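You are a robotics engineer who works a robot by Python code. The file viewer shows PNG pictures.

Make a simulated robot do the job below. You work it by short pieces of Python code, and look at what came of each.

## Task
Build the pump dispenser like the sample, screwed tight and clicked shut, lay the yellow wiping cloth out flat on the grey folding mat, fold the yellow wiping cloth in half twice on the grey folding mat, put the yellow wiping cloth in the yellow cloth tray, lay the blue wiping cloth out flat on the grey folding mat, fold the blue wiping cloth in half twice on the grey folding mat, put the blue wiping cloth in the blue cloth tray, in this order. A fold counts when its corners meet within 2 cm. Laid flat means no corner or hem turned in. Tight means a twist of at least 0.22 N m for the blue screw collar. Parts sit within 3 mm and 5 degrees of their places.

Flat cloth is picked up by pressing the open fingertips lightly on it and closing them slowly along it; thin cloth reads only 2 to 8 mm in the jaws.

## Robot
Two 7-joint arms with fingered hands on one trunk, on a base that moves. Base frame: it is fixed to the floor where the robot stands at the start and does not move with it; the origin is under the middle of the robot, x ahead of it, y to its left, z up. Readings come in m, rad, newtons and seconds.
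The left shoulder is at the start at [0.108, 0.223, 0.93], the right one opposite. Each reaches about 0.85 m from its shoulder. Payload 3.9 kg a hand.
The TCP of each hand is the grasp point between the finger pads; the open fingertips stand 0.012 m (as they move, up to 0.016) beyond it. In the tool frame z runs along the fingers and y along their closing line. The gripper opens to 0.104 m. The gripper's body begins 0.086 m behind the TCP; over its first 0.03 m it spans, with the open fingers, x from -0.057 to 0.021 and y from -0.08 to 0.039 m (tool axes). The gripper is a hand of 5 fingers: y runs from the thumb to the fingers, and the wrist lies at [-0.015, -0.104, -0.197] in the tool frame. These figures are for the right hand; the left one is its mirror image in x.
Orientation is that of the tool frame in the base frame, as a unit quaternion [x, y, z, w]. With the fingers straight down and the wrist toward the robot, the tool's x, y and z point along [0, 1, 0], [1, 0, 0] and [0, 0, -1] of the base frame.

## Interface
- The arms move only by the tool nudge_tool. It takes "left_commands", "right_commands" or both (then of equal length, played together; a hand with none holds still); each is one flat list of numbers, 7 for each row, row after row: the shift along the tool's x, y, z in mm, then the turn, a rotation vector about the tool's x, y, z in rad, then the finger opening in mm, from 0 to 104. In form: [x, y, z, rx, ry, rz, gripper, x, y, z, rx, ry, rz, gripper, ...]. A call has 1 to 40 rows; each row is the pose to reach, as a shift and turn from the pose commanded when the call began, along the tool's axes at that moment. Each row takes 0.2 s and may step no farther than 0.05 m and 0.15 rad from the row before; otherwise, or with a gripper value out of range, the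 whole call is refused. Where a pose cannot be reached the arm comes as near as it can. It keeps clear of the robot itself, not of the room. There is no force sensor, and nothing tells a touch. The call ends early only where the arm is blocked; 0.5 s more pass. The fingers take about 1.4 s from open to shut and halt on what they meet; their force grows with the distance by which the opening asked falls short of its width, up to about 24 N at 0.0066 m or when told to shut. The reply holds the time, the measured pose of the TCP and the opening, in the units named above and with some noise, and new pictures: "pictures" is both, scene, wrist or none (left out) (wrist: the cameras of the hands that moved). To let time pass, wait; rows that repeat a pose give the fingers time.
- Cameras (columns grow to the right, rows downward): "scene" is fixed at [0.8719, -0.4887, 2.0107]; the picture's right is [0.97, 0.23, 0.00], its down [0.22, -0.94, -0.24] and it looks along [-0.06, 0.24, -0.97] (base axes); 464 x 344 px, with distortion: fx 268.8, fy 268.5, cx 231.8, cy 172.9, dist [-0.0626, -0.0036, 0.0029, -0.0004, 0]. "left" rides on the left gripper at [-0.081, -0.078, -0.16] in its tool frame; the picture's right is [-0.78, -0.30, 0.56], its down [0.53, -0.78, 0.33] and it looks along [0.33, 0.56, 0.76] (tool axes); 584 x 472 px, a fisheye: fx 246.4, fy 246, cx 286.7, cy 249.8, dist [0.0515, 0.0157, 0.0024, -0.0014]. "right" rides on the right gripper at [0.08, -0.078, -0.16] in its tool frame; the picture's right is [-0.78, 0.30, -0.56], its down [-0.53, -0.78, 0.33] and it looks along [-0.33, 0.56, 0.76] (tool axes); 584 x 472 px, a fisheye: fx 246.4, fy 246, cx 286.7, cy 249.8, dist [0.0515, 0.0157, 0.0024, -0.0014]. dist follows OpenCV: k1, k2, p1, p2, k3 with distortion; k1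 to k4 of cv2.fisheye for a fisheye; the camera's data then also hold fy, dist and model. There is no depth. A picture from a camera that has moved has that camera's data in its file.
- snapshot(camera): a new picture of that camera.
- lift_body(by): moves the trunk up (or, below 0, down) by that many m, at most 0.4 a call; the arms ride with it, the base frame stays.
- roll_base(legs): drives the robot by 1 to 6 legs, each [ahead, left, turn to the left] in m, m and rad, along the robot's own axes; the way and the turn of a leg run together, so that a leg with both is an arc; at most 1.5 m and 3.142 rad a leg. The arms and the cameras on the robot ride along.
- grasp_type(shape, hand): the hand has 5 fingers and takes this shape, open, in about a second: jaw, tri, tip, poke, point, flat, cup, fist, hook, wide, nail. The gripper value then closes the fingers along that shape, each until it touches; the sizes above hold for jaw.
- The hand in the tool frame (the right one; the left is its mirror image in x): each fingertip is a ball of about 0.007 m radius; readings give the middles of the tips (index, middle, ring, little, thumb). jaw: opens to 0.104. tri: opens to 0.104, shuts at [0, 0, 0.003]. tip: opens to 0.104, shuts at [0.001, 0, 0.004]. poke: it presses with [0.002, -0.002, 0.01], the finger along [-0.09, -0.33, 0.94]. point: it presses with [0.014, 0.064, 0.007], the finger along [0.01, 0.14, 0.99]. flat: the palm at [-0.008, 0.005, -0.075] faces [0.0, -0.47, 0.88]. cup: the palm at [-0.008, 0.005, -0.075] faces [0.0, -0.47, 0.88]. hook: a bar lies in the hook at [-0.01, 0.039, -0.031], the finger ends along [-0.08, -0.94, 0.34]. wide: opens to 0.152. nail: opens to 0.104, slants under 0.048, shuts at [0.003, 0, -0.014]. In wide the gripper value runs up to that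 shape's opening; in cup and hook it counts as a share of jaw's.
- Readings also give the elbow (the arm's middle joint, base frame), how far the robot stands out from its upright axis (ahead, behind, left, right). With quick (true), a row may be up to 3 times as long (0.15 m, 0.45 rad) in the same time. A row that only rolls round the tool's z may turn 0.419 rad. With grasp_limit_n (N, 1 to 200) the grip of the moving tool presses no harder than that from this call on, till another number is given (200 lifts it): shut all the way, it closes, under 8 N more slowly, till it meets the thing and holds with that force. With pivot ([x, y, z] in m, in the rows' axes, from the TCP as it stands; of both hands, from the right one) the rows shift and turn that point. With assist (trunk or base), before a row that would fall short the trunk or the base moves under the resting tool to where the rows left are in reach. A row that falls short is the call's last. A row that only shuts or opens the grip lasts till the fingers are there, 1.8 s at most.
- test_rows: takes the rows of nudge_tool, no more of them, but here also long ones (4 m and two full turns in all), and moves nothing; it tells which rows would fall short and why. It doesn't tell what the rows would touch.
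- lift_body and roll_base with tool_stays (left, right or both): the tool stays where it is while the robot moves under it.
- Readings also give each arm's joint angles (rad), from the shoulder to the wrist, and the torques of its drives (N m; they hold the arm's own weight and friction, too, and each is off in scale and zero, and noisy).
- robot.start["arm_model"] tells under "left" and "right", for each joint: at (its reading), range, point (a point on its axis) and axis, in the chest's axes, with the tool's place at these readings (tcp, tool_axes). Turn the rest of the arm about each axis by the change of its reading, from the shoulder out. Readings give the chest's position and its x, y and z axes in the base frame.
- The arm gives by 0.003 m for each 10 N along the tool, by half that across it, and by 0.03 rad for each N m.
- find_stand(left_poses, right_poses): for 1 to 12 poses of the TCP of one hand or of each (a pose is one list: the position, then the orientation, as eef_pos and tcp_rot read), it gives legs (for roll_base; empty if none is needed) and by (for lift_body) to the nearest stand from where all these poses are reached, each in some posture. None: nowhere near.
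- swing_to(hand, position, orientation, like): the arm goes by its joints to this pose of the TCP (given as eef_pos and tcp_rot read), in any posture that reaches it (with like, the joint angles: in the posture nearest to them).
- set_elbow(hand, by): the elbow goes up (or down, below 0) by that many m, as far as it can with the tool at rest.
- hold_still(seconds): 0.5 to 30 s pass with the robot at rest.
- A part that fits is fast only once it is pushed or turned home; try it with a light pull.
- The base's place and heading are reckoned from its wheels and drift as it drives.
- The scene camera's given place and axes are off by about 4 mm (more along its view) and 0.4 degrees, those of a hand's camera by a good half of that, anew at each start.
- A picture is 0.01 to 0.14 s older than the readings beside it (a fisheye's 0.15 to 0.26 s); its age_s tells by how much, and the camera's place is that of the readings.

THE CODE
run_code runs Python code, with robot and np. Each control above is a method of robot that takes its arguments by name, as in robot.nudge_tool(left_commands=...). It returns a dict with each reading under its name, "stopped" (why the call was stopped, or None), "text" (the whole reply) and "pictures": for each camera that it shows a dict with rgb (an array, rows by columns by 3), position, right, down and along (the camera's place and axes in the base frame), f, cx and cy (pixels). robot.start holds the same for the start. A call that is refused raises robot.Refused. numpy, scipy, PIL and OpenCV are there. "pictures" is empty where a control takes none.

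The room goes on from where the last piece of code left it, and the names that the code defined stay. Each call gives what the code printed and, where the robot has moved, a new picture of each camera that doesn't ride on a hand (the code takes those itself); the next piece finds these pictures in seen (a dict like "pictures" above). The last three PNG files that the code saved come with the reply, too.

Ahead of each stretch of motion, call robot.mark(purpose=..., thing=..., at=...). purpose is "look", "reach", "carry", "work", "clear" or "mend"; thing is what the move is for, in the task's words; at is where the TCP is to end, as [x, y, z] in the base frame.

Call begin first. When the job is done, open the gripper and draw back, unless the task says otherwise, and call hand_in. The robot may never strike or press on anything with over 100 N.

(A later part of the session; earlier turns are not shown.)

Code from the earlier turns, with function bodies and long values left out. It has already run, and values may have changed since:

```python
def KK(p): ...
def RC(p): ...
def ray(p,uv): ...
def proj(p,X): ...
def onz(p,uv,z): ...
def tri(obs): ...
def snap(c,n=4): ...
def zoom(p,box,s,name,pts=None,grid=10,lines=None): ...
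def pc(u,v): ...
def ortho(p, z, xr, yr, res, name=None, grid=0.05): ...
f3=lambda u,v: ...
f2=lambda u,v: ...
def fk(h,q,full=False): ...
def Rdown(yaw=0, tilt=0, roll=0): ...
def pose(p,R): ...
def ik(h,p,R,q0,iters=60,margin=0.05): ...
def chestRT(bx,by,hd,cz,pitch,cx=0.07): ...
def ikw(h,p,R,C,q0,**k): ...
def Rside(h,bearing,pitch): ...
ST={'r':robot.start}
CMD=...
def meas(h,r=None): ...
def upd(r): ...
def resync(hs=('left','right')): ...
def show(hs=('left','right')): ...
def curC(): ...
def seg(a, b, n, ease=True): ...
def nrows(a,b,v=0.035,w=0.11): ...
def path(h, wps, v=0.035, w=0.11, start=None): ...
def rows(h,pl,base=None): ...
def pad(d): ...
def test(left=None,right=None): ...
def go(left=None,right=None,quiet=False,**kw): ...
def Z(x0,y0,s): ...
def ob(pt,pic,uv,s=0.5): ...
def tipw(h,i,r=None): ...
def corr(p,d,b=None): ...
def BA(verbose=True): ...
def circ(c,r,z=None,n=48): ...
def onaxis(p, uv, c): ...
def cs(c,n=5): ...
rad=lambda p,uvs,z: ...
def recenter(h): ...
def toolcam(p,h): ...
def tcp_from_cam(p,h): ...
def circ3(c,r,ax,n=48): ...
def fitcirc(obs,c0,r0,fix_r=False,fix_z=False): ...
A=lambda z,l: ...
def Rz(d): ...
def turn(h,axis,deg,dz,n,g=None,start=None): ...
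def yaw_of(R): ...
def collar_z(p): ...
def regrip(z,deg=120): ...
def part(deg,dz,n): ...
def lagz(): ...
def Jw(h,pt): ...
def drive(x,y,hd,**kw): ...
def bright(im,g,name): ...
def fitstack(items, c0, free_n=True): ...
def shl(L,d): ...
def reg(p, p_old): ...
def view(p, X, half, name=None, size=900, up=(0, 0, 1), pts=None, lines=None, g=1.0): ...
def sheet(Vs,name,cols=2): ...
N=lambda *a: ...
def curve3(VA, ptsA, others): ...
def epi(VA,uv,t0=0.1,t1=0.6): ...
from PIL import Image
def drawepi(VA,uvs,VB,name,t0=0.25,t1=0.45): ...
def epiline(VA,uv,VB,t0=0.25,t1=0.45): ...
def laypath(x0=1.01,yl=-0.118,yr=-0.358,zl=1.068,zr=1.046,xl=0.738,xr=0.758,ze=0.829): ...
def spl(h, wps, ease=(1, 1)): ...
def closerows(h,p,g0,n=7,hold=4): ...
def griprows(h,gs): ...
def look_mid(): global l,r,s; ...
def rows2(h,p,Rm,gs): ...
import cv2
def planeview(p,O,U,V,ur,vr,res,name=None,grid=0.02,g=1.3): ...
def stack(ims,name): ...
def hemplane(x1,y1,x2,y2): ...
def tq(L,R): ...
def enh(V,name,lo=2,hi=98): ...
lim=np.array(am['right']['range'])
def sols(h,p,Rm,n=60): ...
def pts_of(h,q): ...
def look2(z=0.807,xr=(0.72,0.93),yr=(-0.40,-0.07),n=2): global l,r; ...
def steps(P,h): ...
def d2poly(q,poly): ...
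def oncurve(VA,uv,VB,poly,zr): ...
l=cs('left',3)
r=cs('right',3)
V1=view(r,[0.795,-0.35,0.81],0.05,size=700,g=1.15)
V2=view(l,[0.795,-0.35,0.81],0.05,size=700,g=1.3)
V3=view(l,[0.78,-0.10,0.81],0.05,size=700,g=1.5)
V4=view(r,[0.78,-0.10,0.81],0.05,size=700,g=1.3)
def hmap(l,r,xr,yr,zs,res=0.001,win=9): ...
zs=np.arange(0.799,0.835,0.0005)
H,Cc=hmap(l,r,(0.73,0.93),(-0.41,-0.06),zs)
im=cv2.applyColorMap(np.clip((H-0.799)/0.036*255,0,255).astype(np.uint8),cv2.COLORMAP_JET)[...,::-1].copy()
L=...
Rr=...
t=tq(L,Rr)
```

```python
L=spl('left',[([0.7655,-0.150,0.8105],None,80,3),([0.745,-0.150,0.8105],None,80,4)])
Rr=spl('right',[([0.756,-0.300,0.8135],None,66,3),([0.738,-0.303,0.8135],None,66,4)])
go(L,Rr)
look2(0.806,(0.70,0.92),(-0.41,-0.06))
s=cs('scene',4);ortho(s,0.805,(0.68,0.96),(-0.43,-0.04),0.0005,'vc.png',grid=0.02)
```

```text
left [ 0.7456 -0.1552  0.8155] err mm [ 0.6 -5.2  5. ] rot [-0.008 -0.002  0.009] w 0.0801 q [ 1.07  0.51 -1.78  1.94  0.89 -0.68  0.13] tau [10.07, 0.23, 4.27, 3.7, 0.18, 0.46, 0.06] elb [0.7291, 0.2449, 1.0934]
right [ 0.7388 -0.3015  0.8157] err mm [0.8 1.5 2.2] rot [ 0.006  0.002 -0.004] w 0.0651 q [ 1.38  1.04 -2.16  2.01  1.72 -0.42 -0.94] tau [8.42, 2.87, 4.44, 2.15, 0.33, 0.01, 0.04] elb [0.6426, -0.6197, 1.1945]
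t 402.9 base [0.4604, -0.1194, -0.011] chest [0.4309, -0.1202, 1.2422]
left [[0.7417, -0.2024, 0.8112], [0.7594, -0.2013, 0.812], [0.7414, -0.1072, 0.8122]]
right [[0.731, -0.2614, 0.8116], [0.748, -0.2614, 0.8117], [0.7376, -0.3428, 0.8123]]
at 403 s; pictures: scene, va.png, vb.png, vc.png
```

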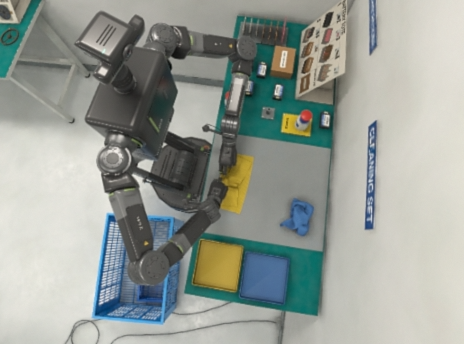

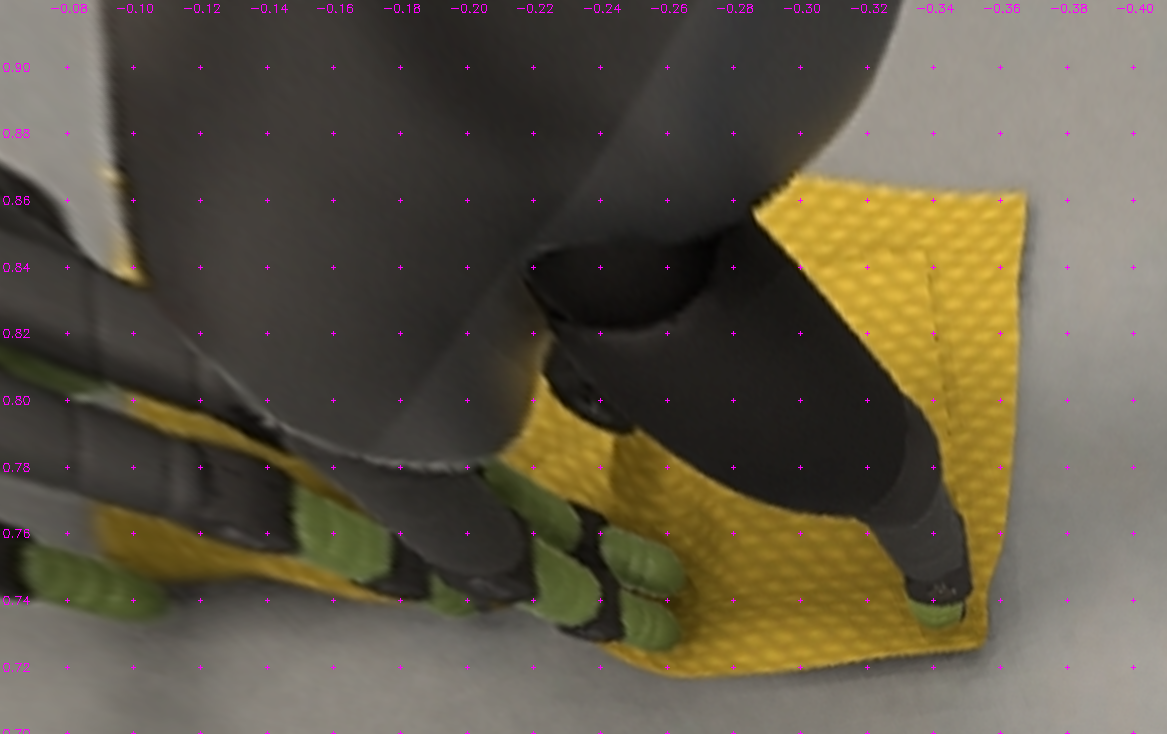

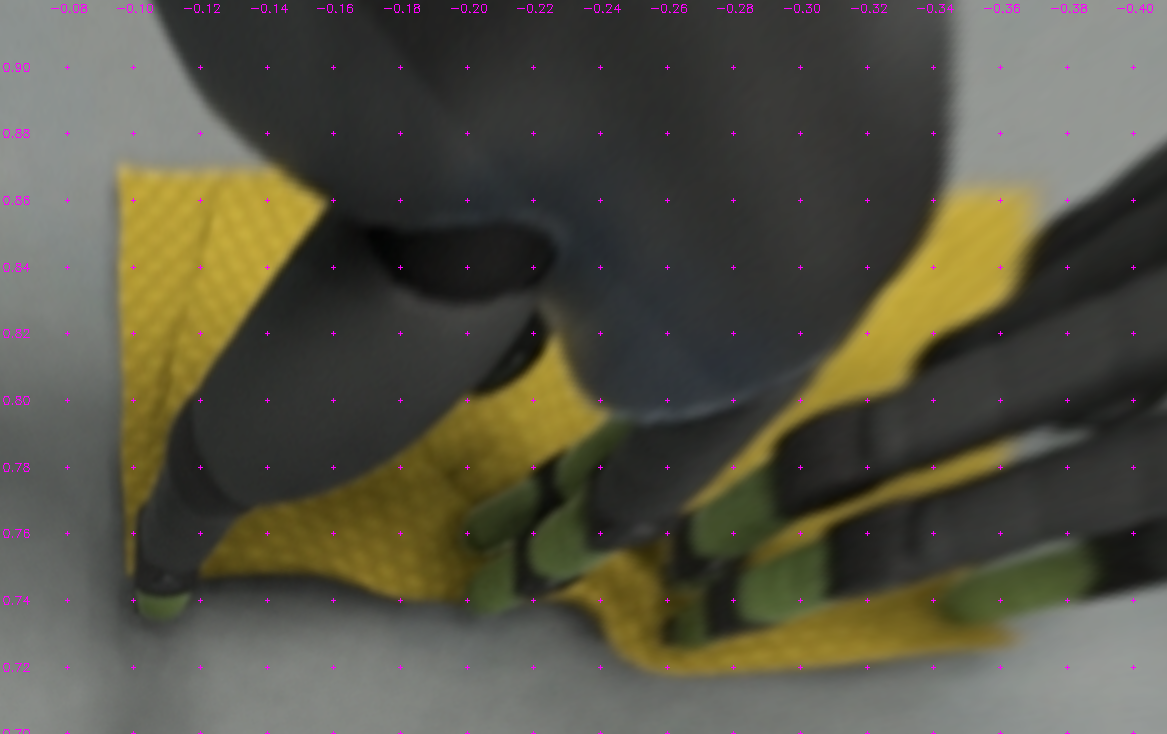

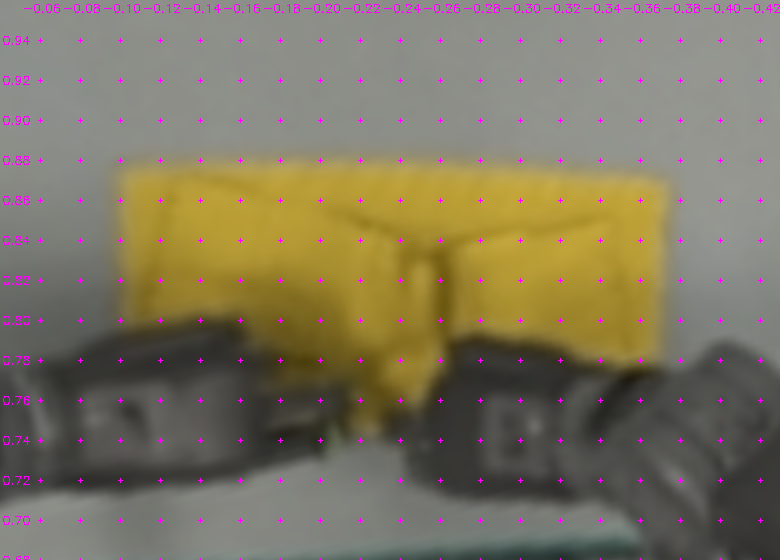

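```python
robot.mark(purpose='mend',thing='yellow wiping cloth',at=[0.828,-0.318,0.84])
L=spl('left',[([0.747,-0.150,0.835],None,80,2),([0.80,-0.143,0.855],None,40,3),([0.846,-0.135,0.842],Rdown(-98),6,3)])
Rr=spl('right',[([0.740,-0.303,0.835],None,66,2),([0.785,-0.312,0.855],None,35,3),([0.825,-0.320,0.845],Rdown(100),6,3)])
print(steps(L,'left'),steps(Rr,'right'));t=tq(L,Rr);print(t)
if t.startswith('every'):
    go(L,Rr)
    look2(0.806,(0.70,0.92),(-0.41,-0.06))
    s=cs('scene',4);ortho(s,0.805,(0.68,0.96),(-0.43,-0.04),0.0005,'vc.png',grid=0.02)
```

```text
(np.float64(0.0229760698971973), 0.07563093425308759) (np.float64(0.020075808671334894), 0.058177641733144395)
every row is in reach
left [ 0.846  -0.1382  0.8445] err mm [ 0.  -3.2  2.5] rot [-0.01   0.007  0.002] w 0.0111 q [ 1.22  0.46 -1.72  1.59  1.69 -0.74 -0.75] tau [14.39, 0.19, 6.68, 2.7, 0.26, 0.76, 0.14] elb [0.7566, 0.229, 1.1331]
right [ 0.8245 -0.3201  0.8447] err mm [-0.5 -0.1 -0.3] rot [ 0.    -0.002  0.006] w 0.0087 q [ 1.39  0.95 -1.96  1.72  2.1  -0.77 -1.38] tau [12.7, 1.74, 7.04, 1.17, 0.56, 0.2, 0.13] elb [0.6677, -0.5994, 1.1964]
t 405.1 base [0.4604, -0.1194, -0.011] chest [0.4318, -0.1212, 1.2406]
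left [[0.8367, -0.1474, 0.8403], [0.8523, -0.1503, 0.8402], [0.8466, -0.1249, 0.841]]
right [[0.815, -0.3103, 0.8402], [0.8312, -0.3089, 0.8406], [0.8269, -0.3329, 0.8419]]
at 405 s; pictures: scene, va.png, vb.png, vc.png
```

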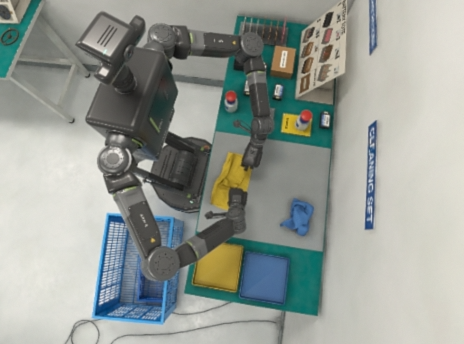

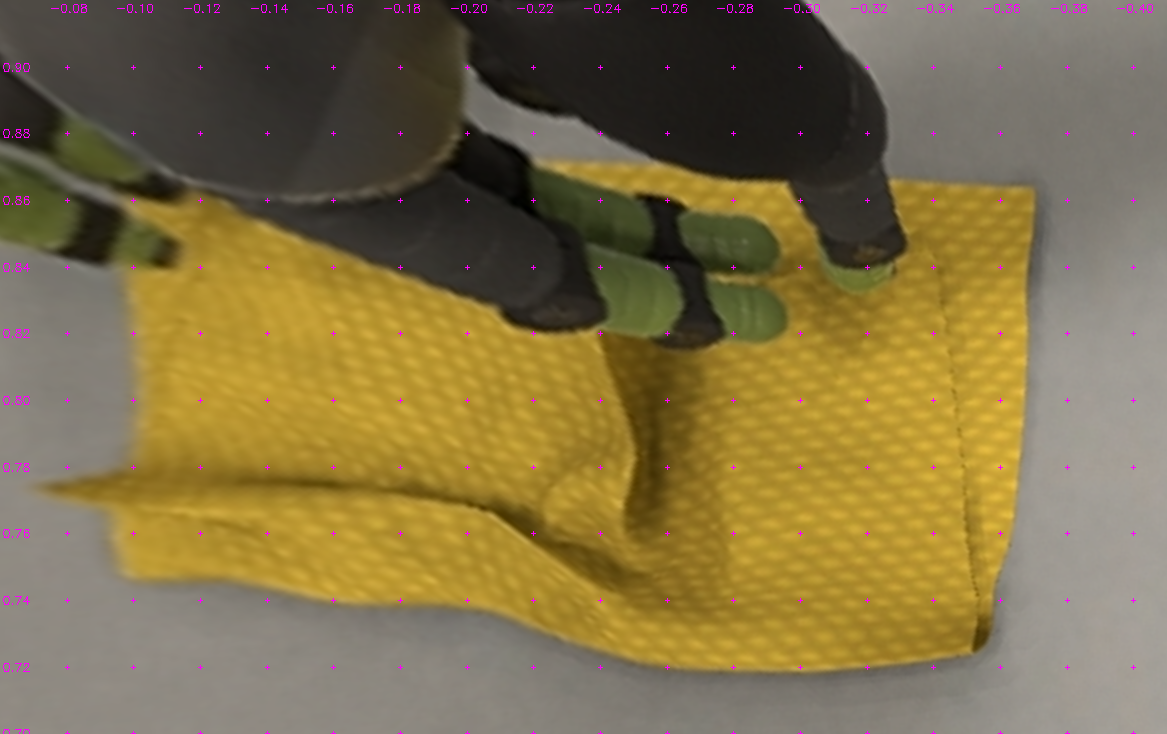

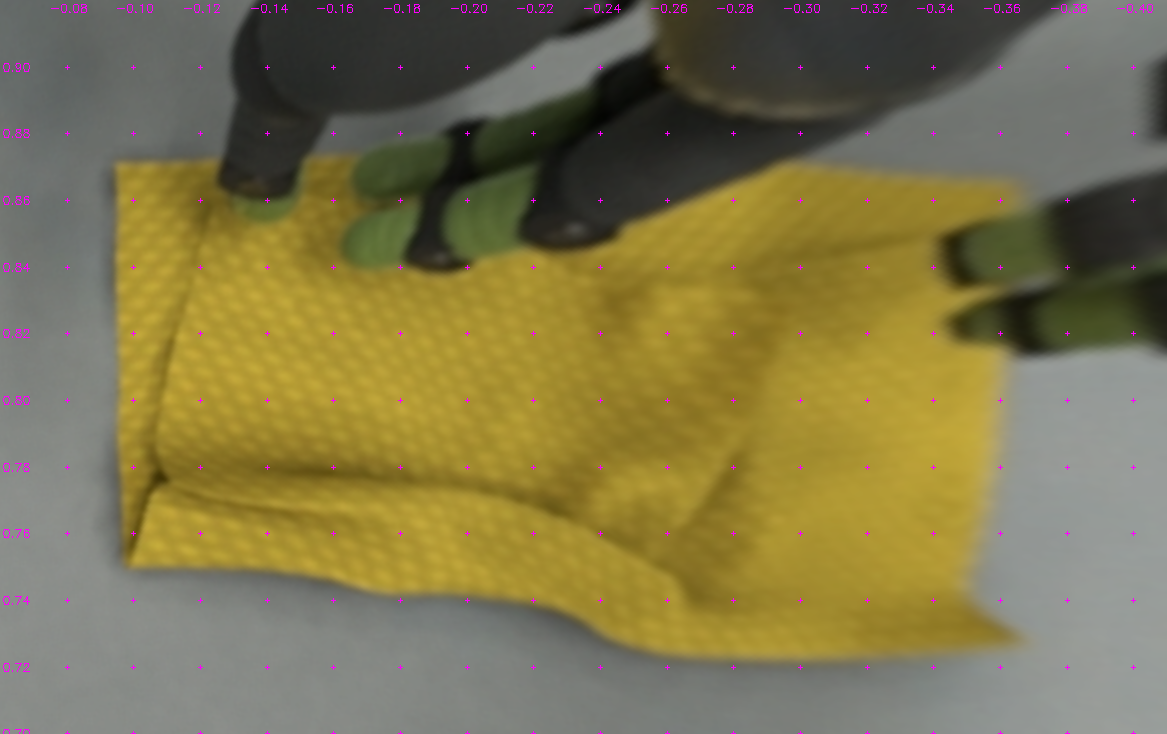

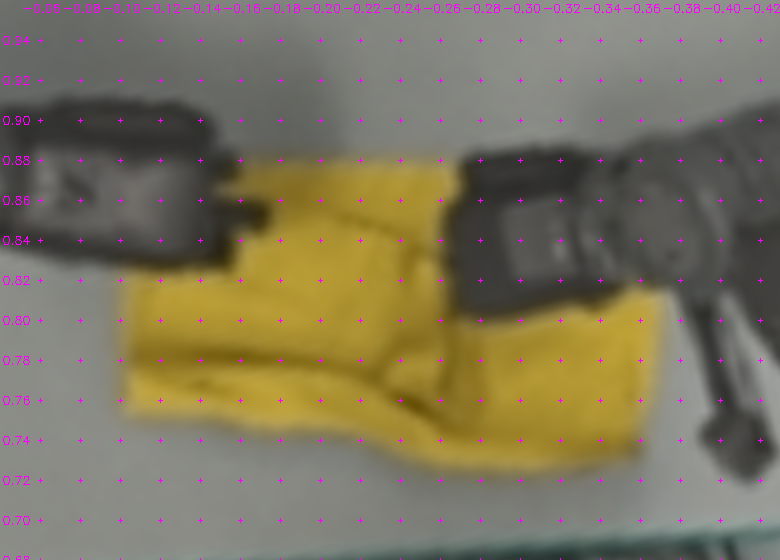

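```python
L=spl('left',[([0.846,-0.1425,0.818],None,6,3),([0.846,-0.1425,0.810],None,6,2),([0.8715,-0.119,0.810],Rdown(-86),6,6)])
Rr=spl('right',[([0.825,-0.320,0.820],None,6,3),([0.825,-0.320,0.8125],None,6,2),([0.8425,-0.347,0.8125],Rdown(88),6,6)])
go(L,Rr)
look2(0.806,(0.70,0.92),(-0.41,-0.06))
s=cs('scene',4);ortho(s,0.805,(0.68,0.96),(-0.43,-0.04),0.0005,'vc.png',grid=0.02)
```

```text
left [ 0.8694 -0.1239  0.8145] err mm [-2.1 -4.9  4.5] rot [-0.006 -0.    -0.002] w 0.0082 q [ 1.19  0.47 -1.76  1.53  1.57 -0.61 -0.56] tau [13.06, 1.49, 5.45, 0.71, -0.27, 0.2, -0.08] elb [0.7466, 0.2343, 1.126]
right [ 0.8434 -0.3434  0.8166] err mm [0.9 3.6 4.1] rot [ 0.002 -0.004  0.003] w 0.0066 q [ 1.3   0.97 -1.93  1.63  2.12 -0.66 -1.34] tau [11.29, 4.54, 4.52, -0.01, -0.36, 0.31, 0.02] elb [0.6552, -0.6048, 1.1798]
t 407.9 base [0.4604, -0.1194, -0.011] chest [0.4296, -0.1202, 1.2439]
left [[0.862, -0.1335, 0.8111], [0.8784, -0.1331, 0.8103], [0.8689, -0.1131, 0.8121]]
right [[0.8353, -0.3332, 0.8123], [0.8523, -0.3339, 0.8126], [0.8437, -0.3537, 0.8136]]
at 408 s; pictures: scene, va.png, vb.png, vc.png
```

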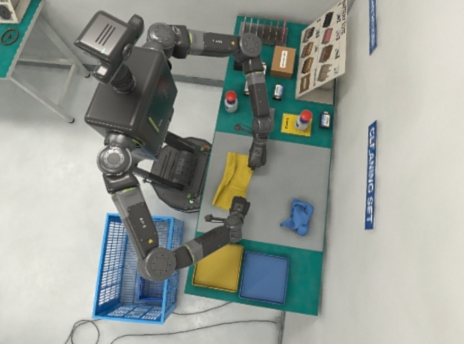

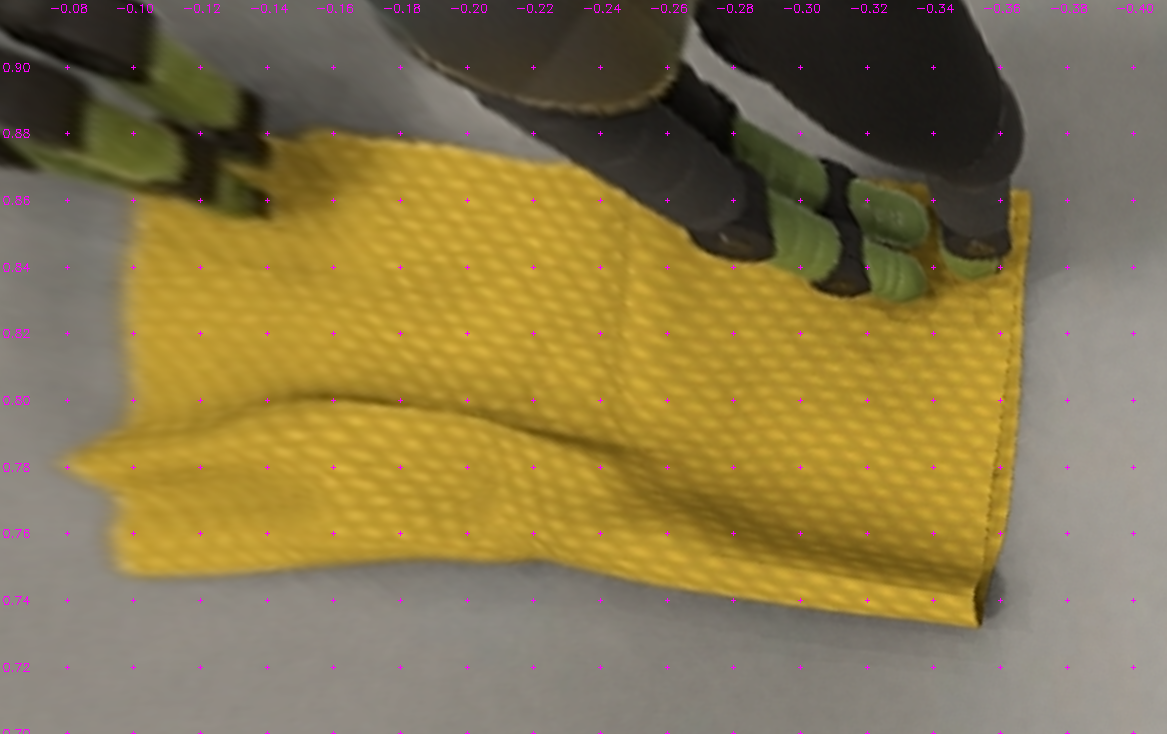

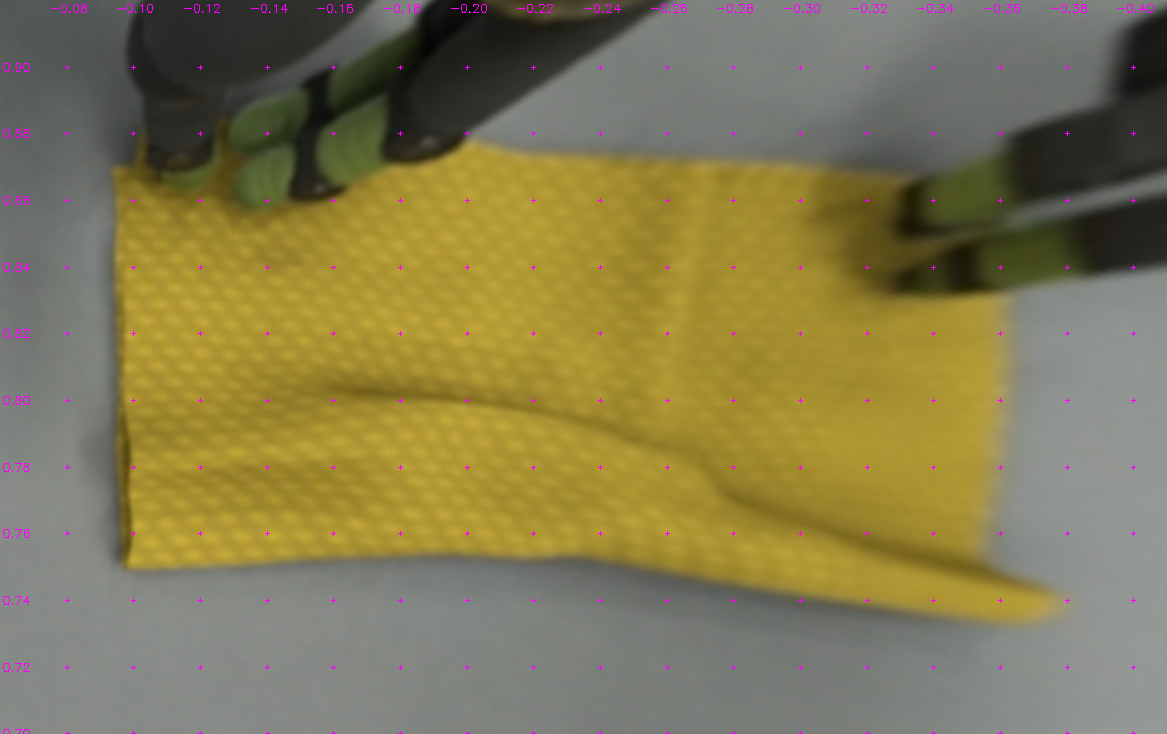

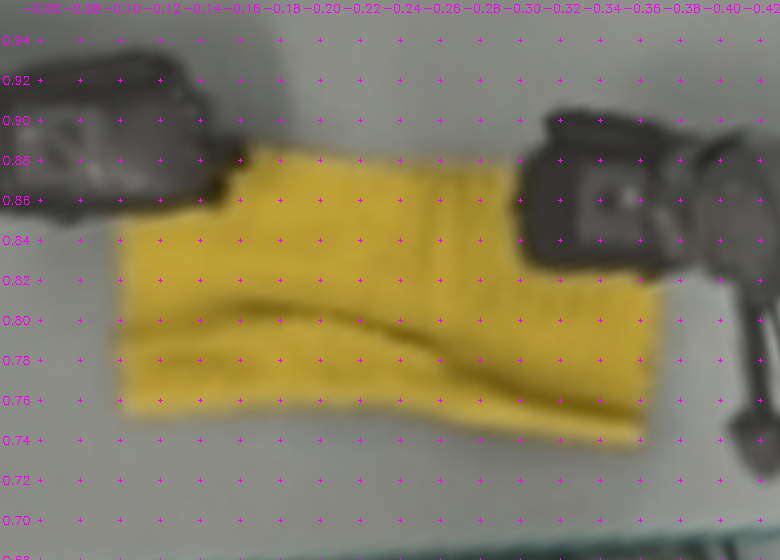

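```python
L=spl('left',[([0.866,-0.120,0.832],None,6,2),([0.83,-0.125,0.848],Rdown(-90),6,2),([0.790,-0.128,0.836],None,6,2),([0.787,-0.128,0.810],None,6,3)])
Rr=spl('right',[([0.84,-0.343,0.834],None,6,2),([0.815,-0.295,0.848],Rdown(90),6,2),([0.785,-0.258,0.836],None,6,2),([0.782,-0.256,0.8125],None,6,3)])
c0={h:list(CMD[h]) for h in CMD}
CMD['left']=list(L[-1]);CMD['right']=list(Rr[-1])
L+=spl('left',[(None,None,6,1),([0.759,-0.128,0.810],None,6,5)])
Rr+=spl('right',[(None,None,6,1),([0.763,-0.256,0.8125],None,6,5)])
for h in c0: CMD[h]=c0[h]
print(steps(L,'left'),steps(Rr,'right'));t=tq(L,Rr);print(t)
if t.startswith('every'):
    go(L,Rr)
    look2(0.806,(0.70,0.92),(-0.41,-0.06))
    s=cs('scene',4);ortho(s,0.805,(0.68,0.96),(-0.43,-0.04),0.0005,'vc.png',grid=0.02)
```

```text
(np.float64(0.02467838710792361), 0.03490658503988653) (np.float64(0.0325588122046112), 0.017453292519943254)
every row is in reach
left [ 0.7604 -0.132   0.8141] err mm [ 1.4 -4.   4.1] rot [0.    0.    0.006] w 0.0073 q [ 1.15  0.55 -1.85  1.89  1.12 -0.6  -0.12] tau [10.16, 0.45, 3.57, 3.36, 0.37, 0.21, 0.13] elb [0.7335, 0.2539, 1.1188]
right [ 0.7655 -0.2549  0.815 ] err mm [2.5 1.1 2.5] rot [-0.    -0.008 -0.002] w 0.0066 q [ 1.39  0.88 -2.15  1.96  1.62 -0.39 -0.73] tau [9.69, 2.62, 4.45, 2.3, 0.26, 0.05, 0.01] elb [0.6826, -0.5874, 1.1906]
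t 411.6 base [0.4604, -0.1194, -0.011] chest [0.4309, -0.1202, 1.2421]
left [[0.751, -0.142, 0.81], [0.7683, -0.1436, 0.8094], [0.7606, -0.1219, 0.8109]]
right [[0.756, -0.2454, 0.8108], [0.7742, -0.2451, 0.811], [0.7661, -0.2652, 0.812]]
at 412 s; pictures: scene, va.png, vb.png, vc.png
```

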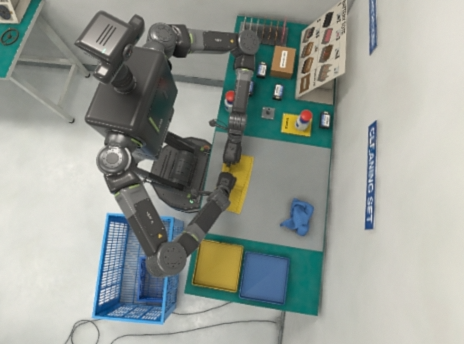

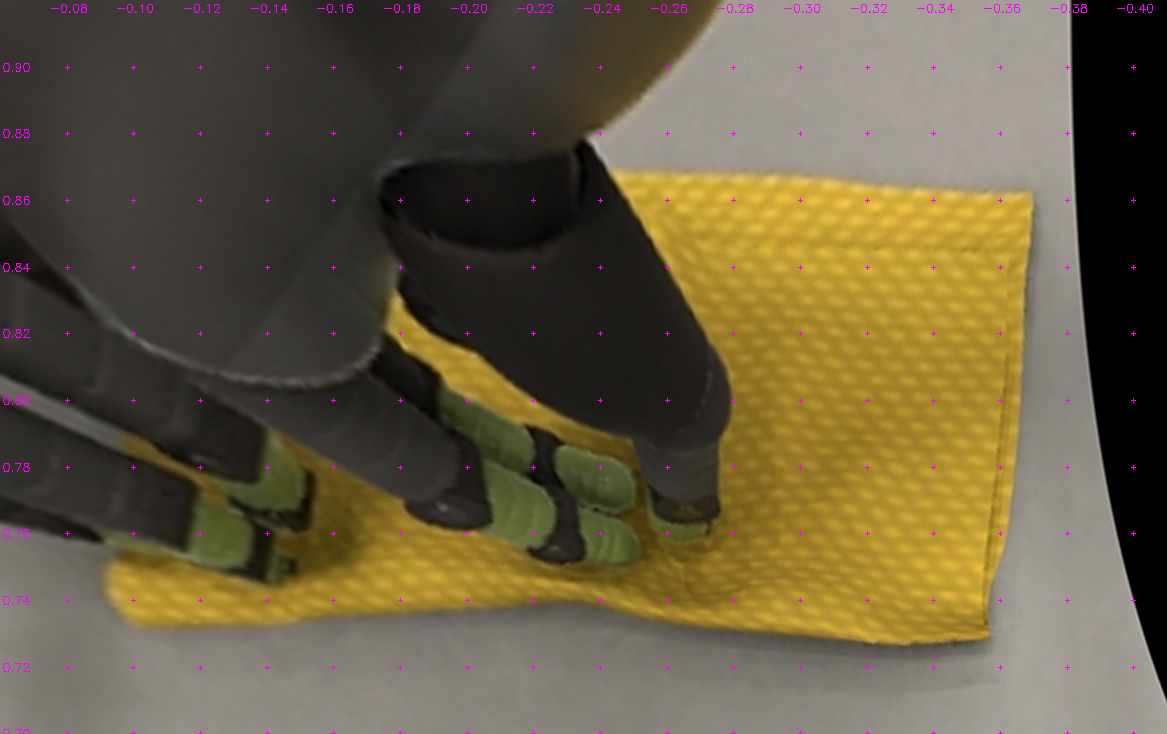

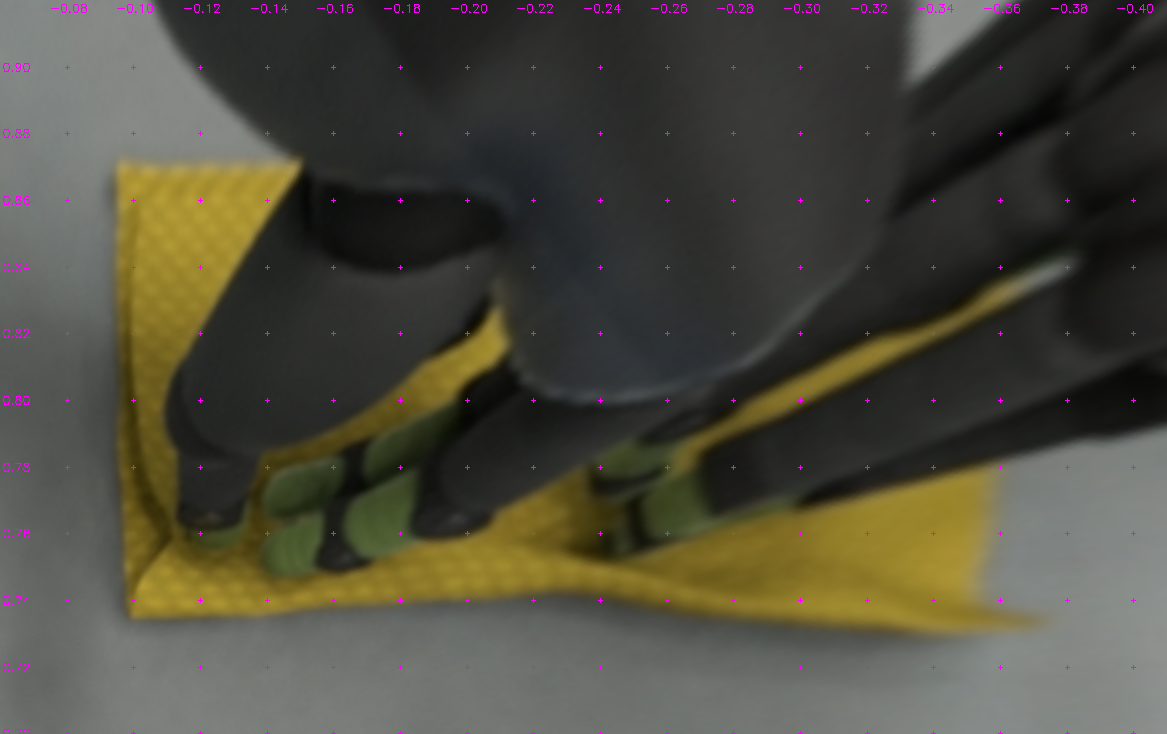

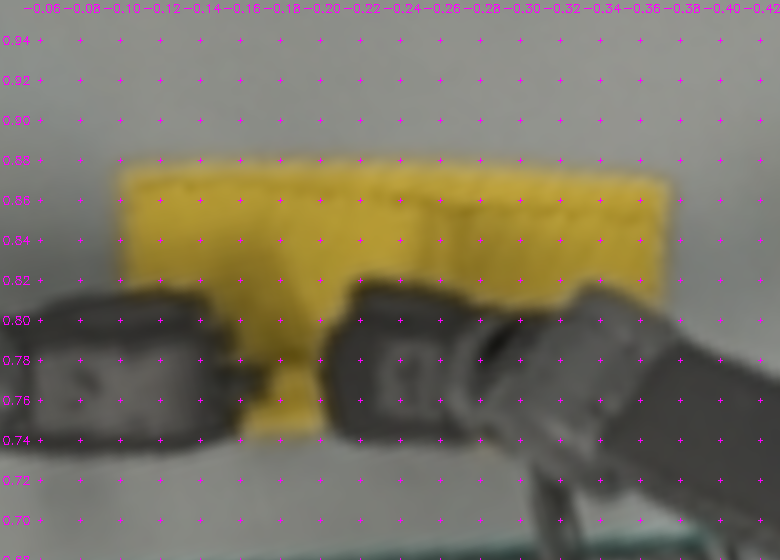

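```python
L=spl('left',[([0.7665,-0.127,0.810],None,6,3),([0.7665,-0.128,0.832],None,6,2)])
Rr=spl('right',[([0.7745,-0.259,0.8125],None,6,3),([0.776,-0.259,0.834],None,6,2)])
go(L,Rr,quiet=True)
robot.mark(purpose='reach',thing='yellow wiping cloth',at=[0.862,-0.232,0.845])
L=spl('left',[([0.755,-0.15,0.848],None,40,4),([0.748,-0.226,0.845],Rdown(-91),80,5)])
Rr=spl('right',[([0.845,-0.255,0.852],None,40,4),([0.866,-0.232,0.845],Rdown(89),80,5)])
print(steps(L,'left'),steps(Rr,'right'));t=tq(L,Rr);print(t)
if t.startswith('every'):
    go(L,Rr)
    look2(0.805,(0.70,0.92),(-0.41,-0.06),n=3)
    s=cs('scene',4);ortho(s,0.805,(0.68,0.96),(-0.43,-0.04),0.0005,'vc.png',grid=0.02)
```

```text
(np.float64(0.019187702342051024), 0.0034906585039886943) (np.float64(0.021994516160474233), 0.0034906585039886067)
every row is in reach
left [ 0.7477 -0.2289  0.8458] err mm [-0.3 -2.9  0.8] rot [-0.004  0.004  0.001] w 0.0777 q [ 1.16  0.28 -1.77  1.82  1.06 -0.73  0.07] tau [12.26, -0.47, 6.73, 3.53, -0.13, 0.96, 0.1] elb [0.764, 0.1714, 1.1122]
right [ 0.8657 -0.2324  0.846 ] err mm [-0.3 -0.4  1. ] rot [ 0.002  0.004 -0.001] w 0.0811 q [ 1.38  0.73 -1.94  1.65  1.96 -0.61 -0.97] tau [15.12, 2.29, 7.12, 1.52, 0.32, 0.6, 0.07] elb [0.7184, -0.5482, 1.185]
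t 415.7 base [0.4604, -0.1194, -0.011] chest [0.4334, -0.1205, 1.2431]
left [[0.7385, -0.2752, 0.8417], [0.7564, -0.2758, 0.8426], [0.7479, -0.1809, 0.8426]]
right [[0.8573, -0.185, 0.8419], [0.8746, -0.1852, 0.8422], [0.865, -0.2791, 0.8429]]
at 416 s; pictures: scene, va.png, vb.png, vc.png
```

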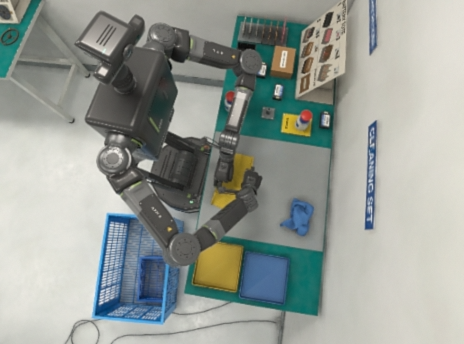

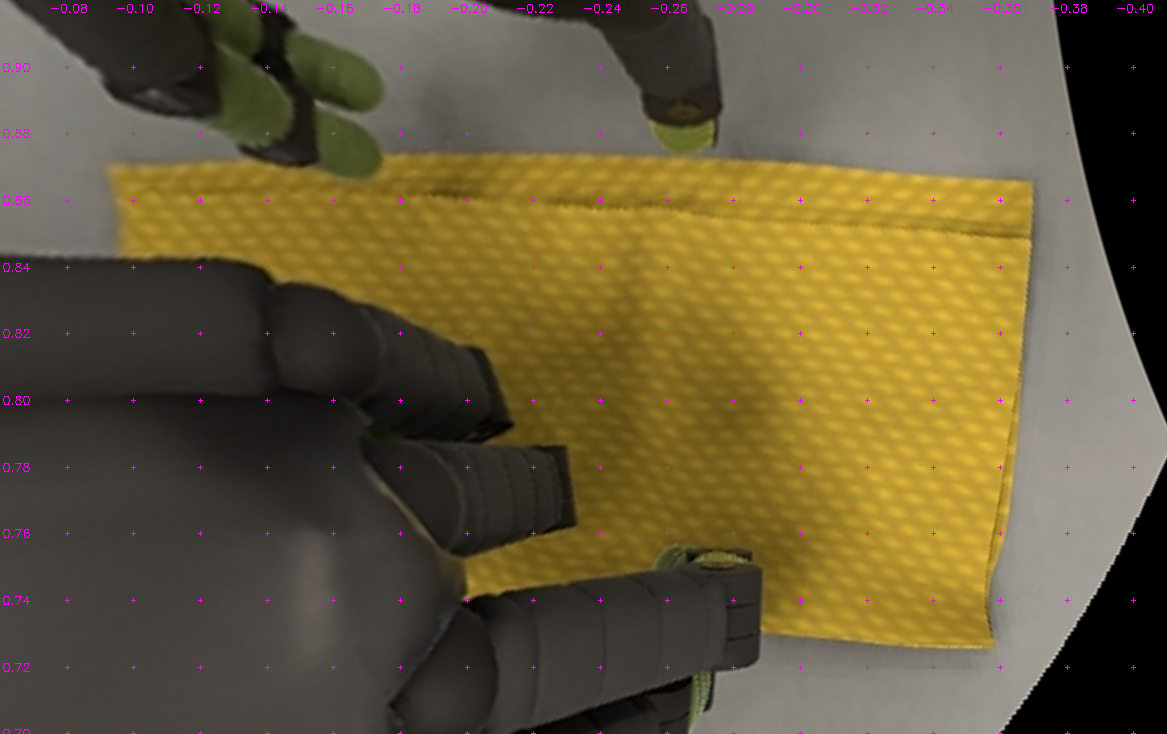

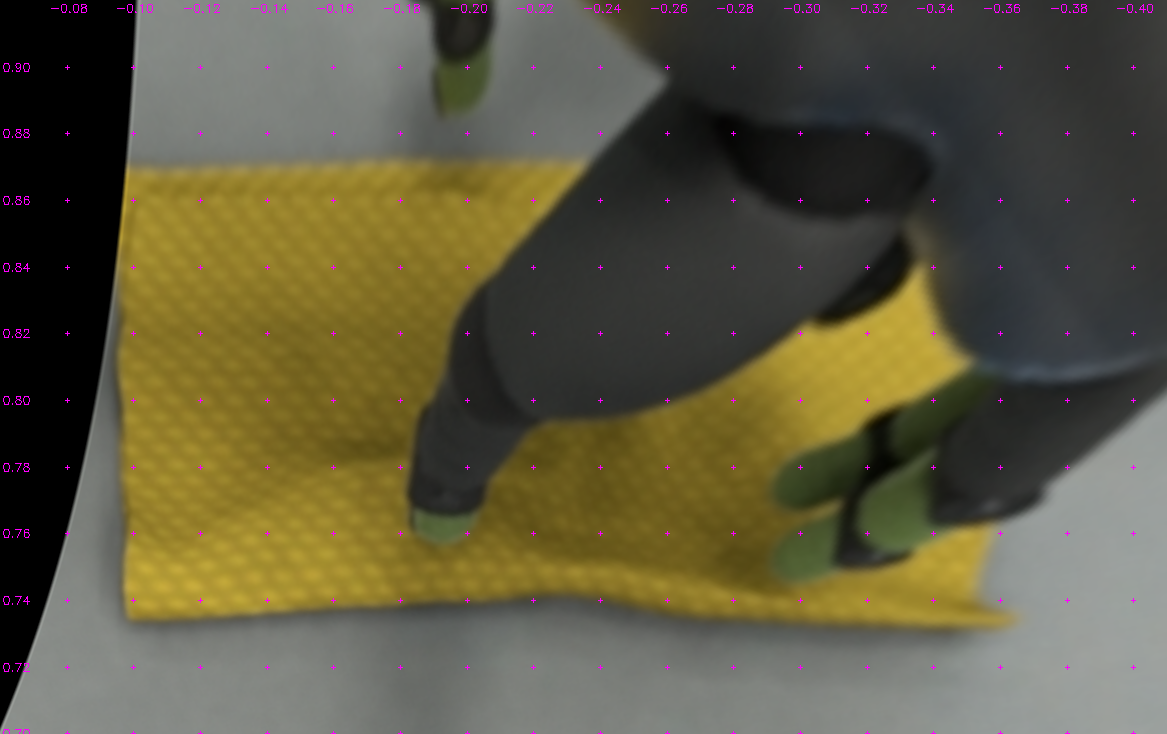

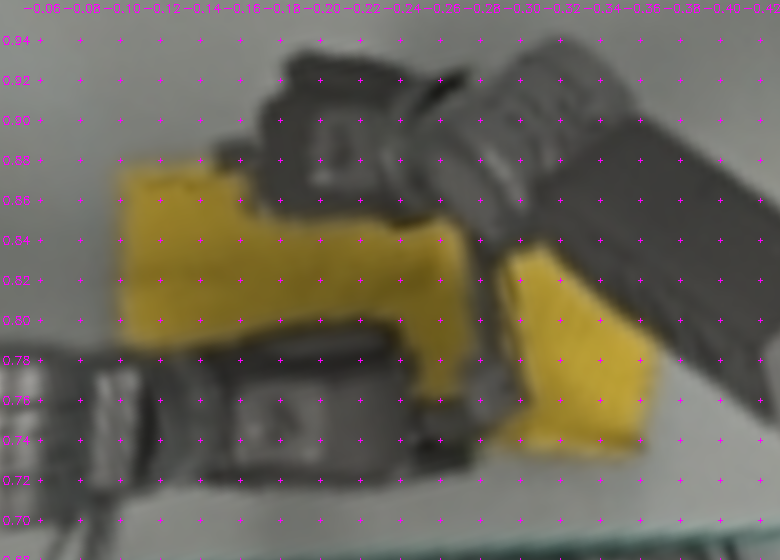

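```python
print(lim)
for tl,trr in ((25,-25),(25,-15),(35,-35)):
    L=spl('left',[([0.751,-0.229,0.812],Rdown(-91),0,2),([0.751,-0.26,0.93],None,0,6),([0.751,-0.21,0.89],Rdown(-91,tl*.5),0,4),([0.751,-0.145,0.825],Rdown(-91,tl),0,6)])
    Rr=spl('right',[([0.862,-0.232,0.812],Rdown(91),0,2),([0.864,-0.26,0.93],None,0,6),([0.864,-0.21,0.89],Rdown(91,trr*.5),0,4),([0.864,-0.145,0.825],Rdown(91,trr),0,6)])
    print(tl,trr);print(tq(L,Rr))
def tobase(p,Rm,b):
    # pose as it would stand relative to the robot if the base were at b (x,y,heading deg)
    bx,by,bh=ST['r']['robot x, y, heading'];A=Rz(np.degrees(bh)-b[2])
    return A@(np.array(p,float)-[b[0],b[1],0])+[bx,by,0],A@Rm
def tray_test(cx,cy,b,sg=1,tl=20):
    out={}
    for h,dx,yaw,s in (('left',-0.056,-86,1),('right',0.056,94,-1)):
        c=np.array([cx+dx,cy+dx*0.075,0])
        W=[(c+[0,-sg*0.065,0.93],Rdown(yaw,0 if sg<0 else s*10),8),(c+[0,-sg*0.02,0.885],Rdown(yaw,s*sg*tl*.6),3),(c+[0,sg*0.035,0.83],Rdown(yaw,s*sg*tl),3)]
        out[h]=spl(h,[([CMD[h][0][0],CMD[h][0][1],0.95],None,0,3)]+[(*tobase(p,Rm,b),0,n) for p,Rm,n in W])
    return tq(out['left'],out['right'])
for nm,c in (('yellow',(0.83,-0.605)),('blue',(1.04,-0.61))):
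    for b in ((0.46,-0.135,-35),(0.46,-0.135,-50),(0.55,-0.14,-35),(0.55,-0.14,-50),(0.50,-0.14,-60)):
        print(nm,b,tray_test(*c,b)[:200])
```

```text
[[-1.1519  2.9671]
 [-0.4014  2.5656]
 [-2.5656  2.5656]
 [ 0.0349  2.5133]
 [-2.8623  2.8623]
 [-2.0071  2.0071]
 [-3.002   3.002 ]]
25 -25
every row is in reach
25 -15
every row is in reach
35 -35
every row is in reach
yellow (0.46, -0.135, -35) right hand would fall short: row 9, 10, 11, 12, 13, 14, 15, 16, 17 (row 9: the arm is stretched; short by 0.028 m and 0.07 rad; the last pose is in reach with the trunk moved by -0.2 m; with assist th
yellow (0.46, -0.135, -50) right hand would fall short: row 8, 9, 10, 11, 12, 13, 14, 15, 16, 17 (row 8: the arm is stretched; short by 0.019 m and 0.035 rad; the last pose is in reach with the trunk moved by -0.2 m; with assis
yellow (0.55, -0.14, -35) every row is in reach
yellow (0.55, -0.14, -50) right hand would fall short: row 9, 10, 11, 12, 13, 14, 15, 16 (row 9: the arm is stretched; short by 0.013 m and 0.035 rad; another posture of the arm reaches the last pose; with assist the robot loo
yellow (0.5, -0.14, -60) right hand would fall short: row 8, 9, 10, 11, 12, 13, 14, 15, 16, 17 (row 8: the arm is stretched; short by 0.018 m and 0.052 rad; the last pose is in reach with the trunk moved by -0.25 m; with assi
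blue (0.46, -0.135, -35) left hand would fall short: row 9, 10, 11, 12, 13, 14, 15, 16, 17 (row 9: the arm is stretched; short by 0.045 m and 0.07 rad; the last pose is in reach with the trunk moved by -0.15 m; with assist th
blue (0.46, -0.135, -50) left hand would fall short: row 10, 11, 12, 13 (row 10: the arm is stretched; short by 0.035 m and 0.07 rad; another posture of the arm reaches the last pose; with assist the robot looks for a place f
blue (0.55, -0.14, -35) left hand would fall short: row 10, 11, 12, 13, 14, 15, 16, 17 (row 10: joint 2 at its end (1 is at the shoulder); short by 0.035 m and 0.07 rad; another posture of the arm reaches the last pose; with
blue (0.55, -0.14, -50) right hand would fall short: row 7, 8, 9, 10, 11, 12, 13, 14, 15, 16, 17 (row 7: the arm is stretched; short by 0.008 m and 0.017 rad; no clear posture reaches the last pose from here; it does with th
blue (0.5, -0.14, -60) right hand would fall short: row 7, 8, 9, 10, 11, 12, 13, 14, 15, 16, 17 (row 7: the arm is stretched; short by 0.037 m and 0.052 rad; no clear posture reaches the last pose from here; it does with th
at 416 s; pictures: scene
```

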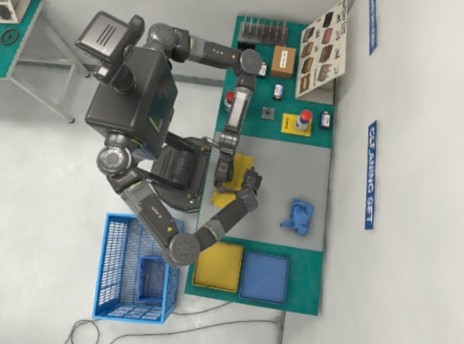

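```python
robot.mark(purpose='reach',thing='yellow wiping cloth',at=[0.862,-0.232,0.811])
L=spl('left',[([0.7515,-0.2255,0.820],Rdown(-91,-0.4),80,3),([0.7515,-0.2255,0.810],None,80,3)])
Rr=spl('right',[([0.8625,-0.232,0.820],Rdown(93.3,-0.4,3.5),80,3),([0.8625,-0.232,0.8105],None,80,3)])
go(L,Rr,grasp_limit_n=16)
look2(0.805,(0.70,0.92),(-0.41,-0.06),n=3)
```

```text
left [ 0.7515 -0.231   0.8151] err mm [ 0.  -5.5  5.1] rot [-0.005  0.     0.005] w 0.0775 q [ 1.11  0.26 -1.8   1.73  1.04 -0.68  0.02] tau [10.77, -0.83, 5.01, 3.52, 0.08, 0.57, 0.07] elb [0.7579, 0.1688, 1.0932]
right [ 0.8624 -0.2305  0.8134] err mm [-0.1  1.5  2.9] rot [ 0.011 -0.003  0.002] w 0.0806 q [ 1.29  0.67 -1.89  1.51  2.06 -0.7  -1.15] tau [12.73, 2.55, 5.55, 0.47, -0.12, 0.52, 0.0] elb [0.7249, -0.5295, 1.1608]
t 417.4 base [0.4604, -0.1194, -0.011] chest [0.4302, -0.1208, 1.2422]
left [[0.7425, -0.2773, 0.8107], [0.7604, -0.2778, 0.8116], [0.7515, -0.183, 0.8122]]
right [[0.8502, -0.1839, 0.8099], [0.8671, -0.1843, 0.8102], [0.8665, -0.2782, 0.8096]]
at 417 s; pictures: scene, va.png, vb.png
```

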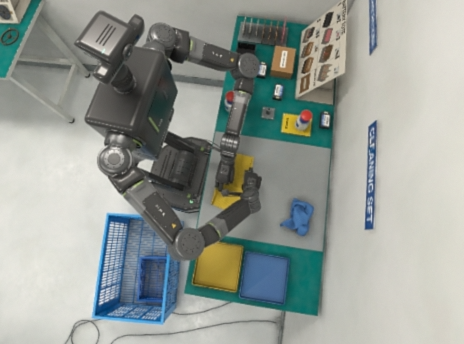

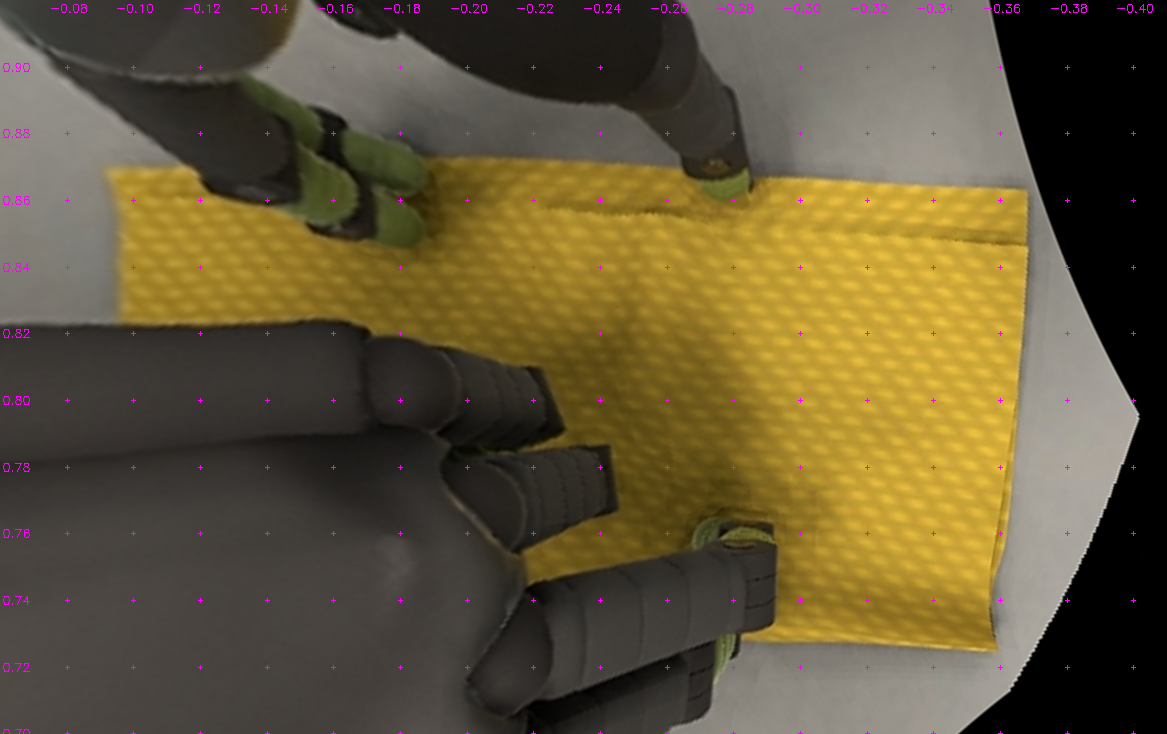

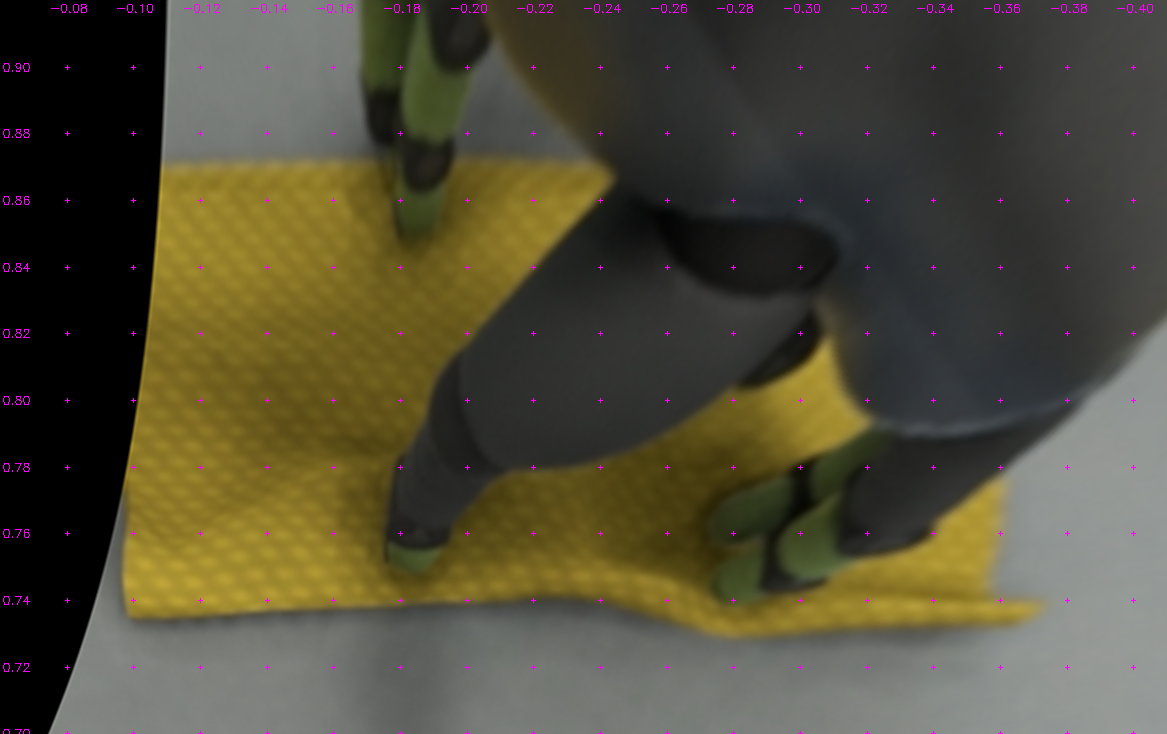

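```python
robot.mark(purpose='work',thing='yellow wiping cloth',at=[0.862,-0.232,0.811])
go(griprows('left',[71,62,53,44]),griprows('right',[71,62,53,44]),grasp_limit_n=16)
look2(0.805,(0.70,0.92),(-0.41,-0.06),n=3)
```

```text
left [ 0.7513 -0.2315  0.8154] err mm [-0.2 -6.   5.4] rot [-0.009  0.     0.001] w 0.0438 q [ 1.11  0.26 -1.8   1.73  1.04 -0.68  0.02] tau [11.12, -0.33, 4.44, 2.57, -0.02, 0.38, 0.04] elb [0.7561, 0.1688, 1.096]
right [ 0.8642 -0.2305  0.8147] err mm [1.7 1.5 4.2] rot [ 0.009 -0.003 -0.002] w 0.0463 q [ 1.29  0.66 -1.9   1.51  2.06 -0.7  -1.14] tau [12.14, 1.29, 5.0, 1.39, 0.08, 0.37, 0.06] elb [0.7225, -0.5305, 1.1596]
t 421.4 base [0.4604, -0.1194, -0.011] chest [0.4302, -0.1208, 1.2421]
left [[0.741, -0.2599, 0.8112], [0.7605, -0.2604, 0.8118], [0.7516, -0.2018, 0.8127]]
right [[0.8527, -0.1977, 0.8113], [0.8721, -0.2028, 0.8109], [0.8655, -0.2615, 0.8109]]
at 421 s; pictures: scene, va.png, vb.png
```

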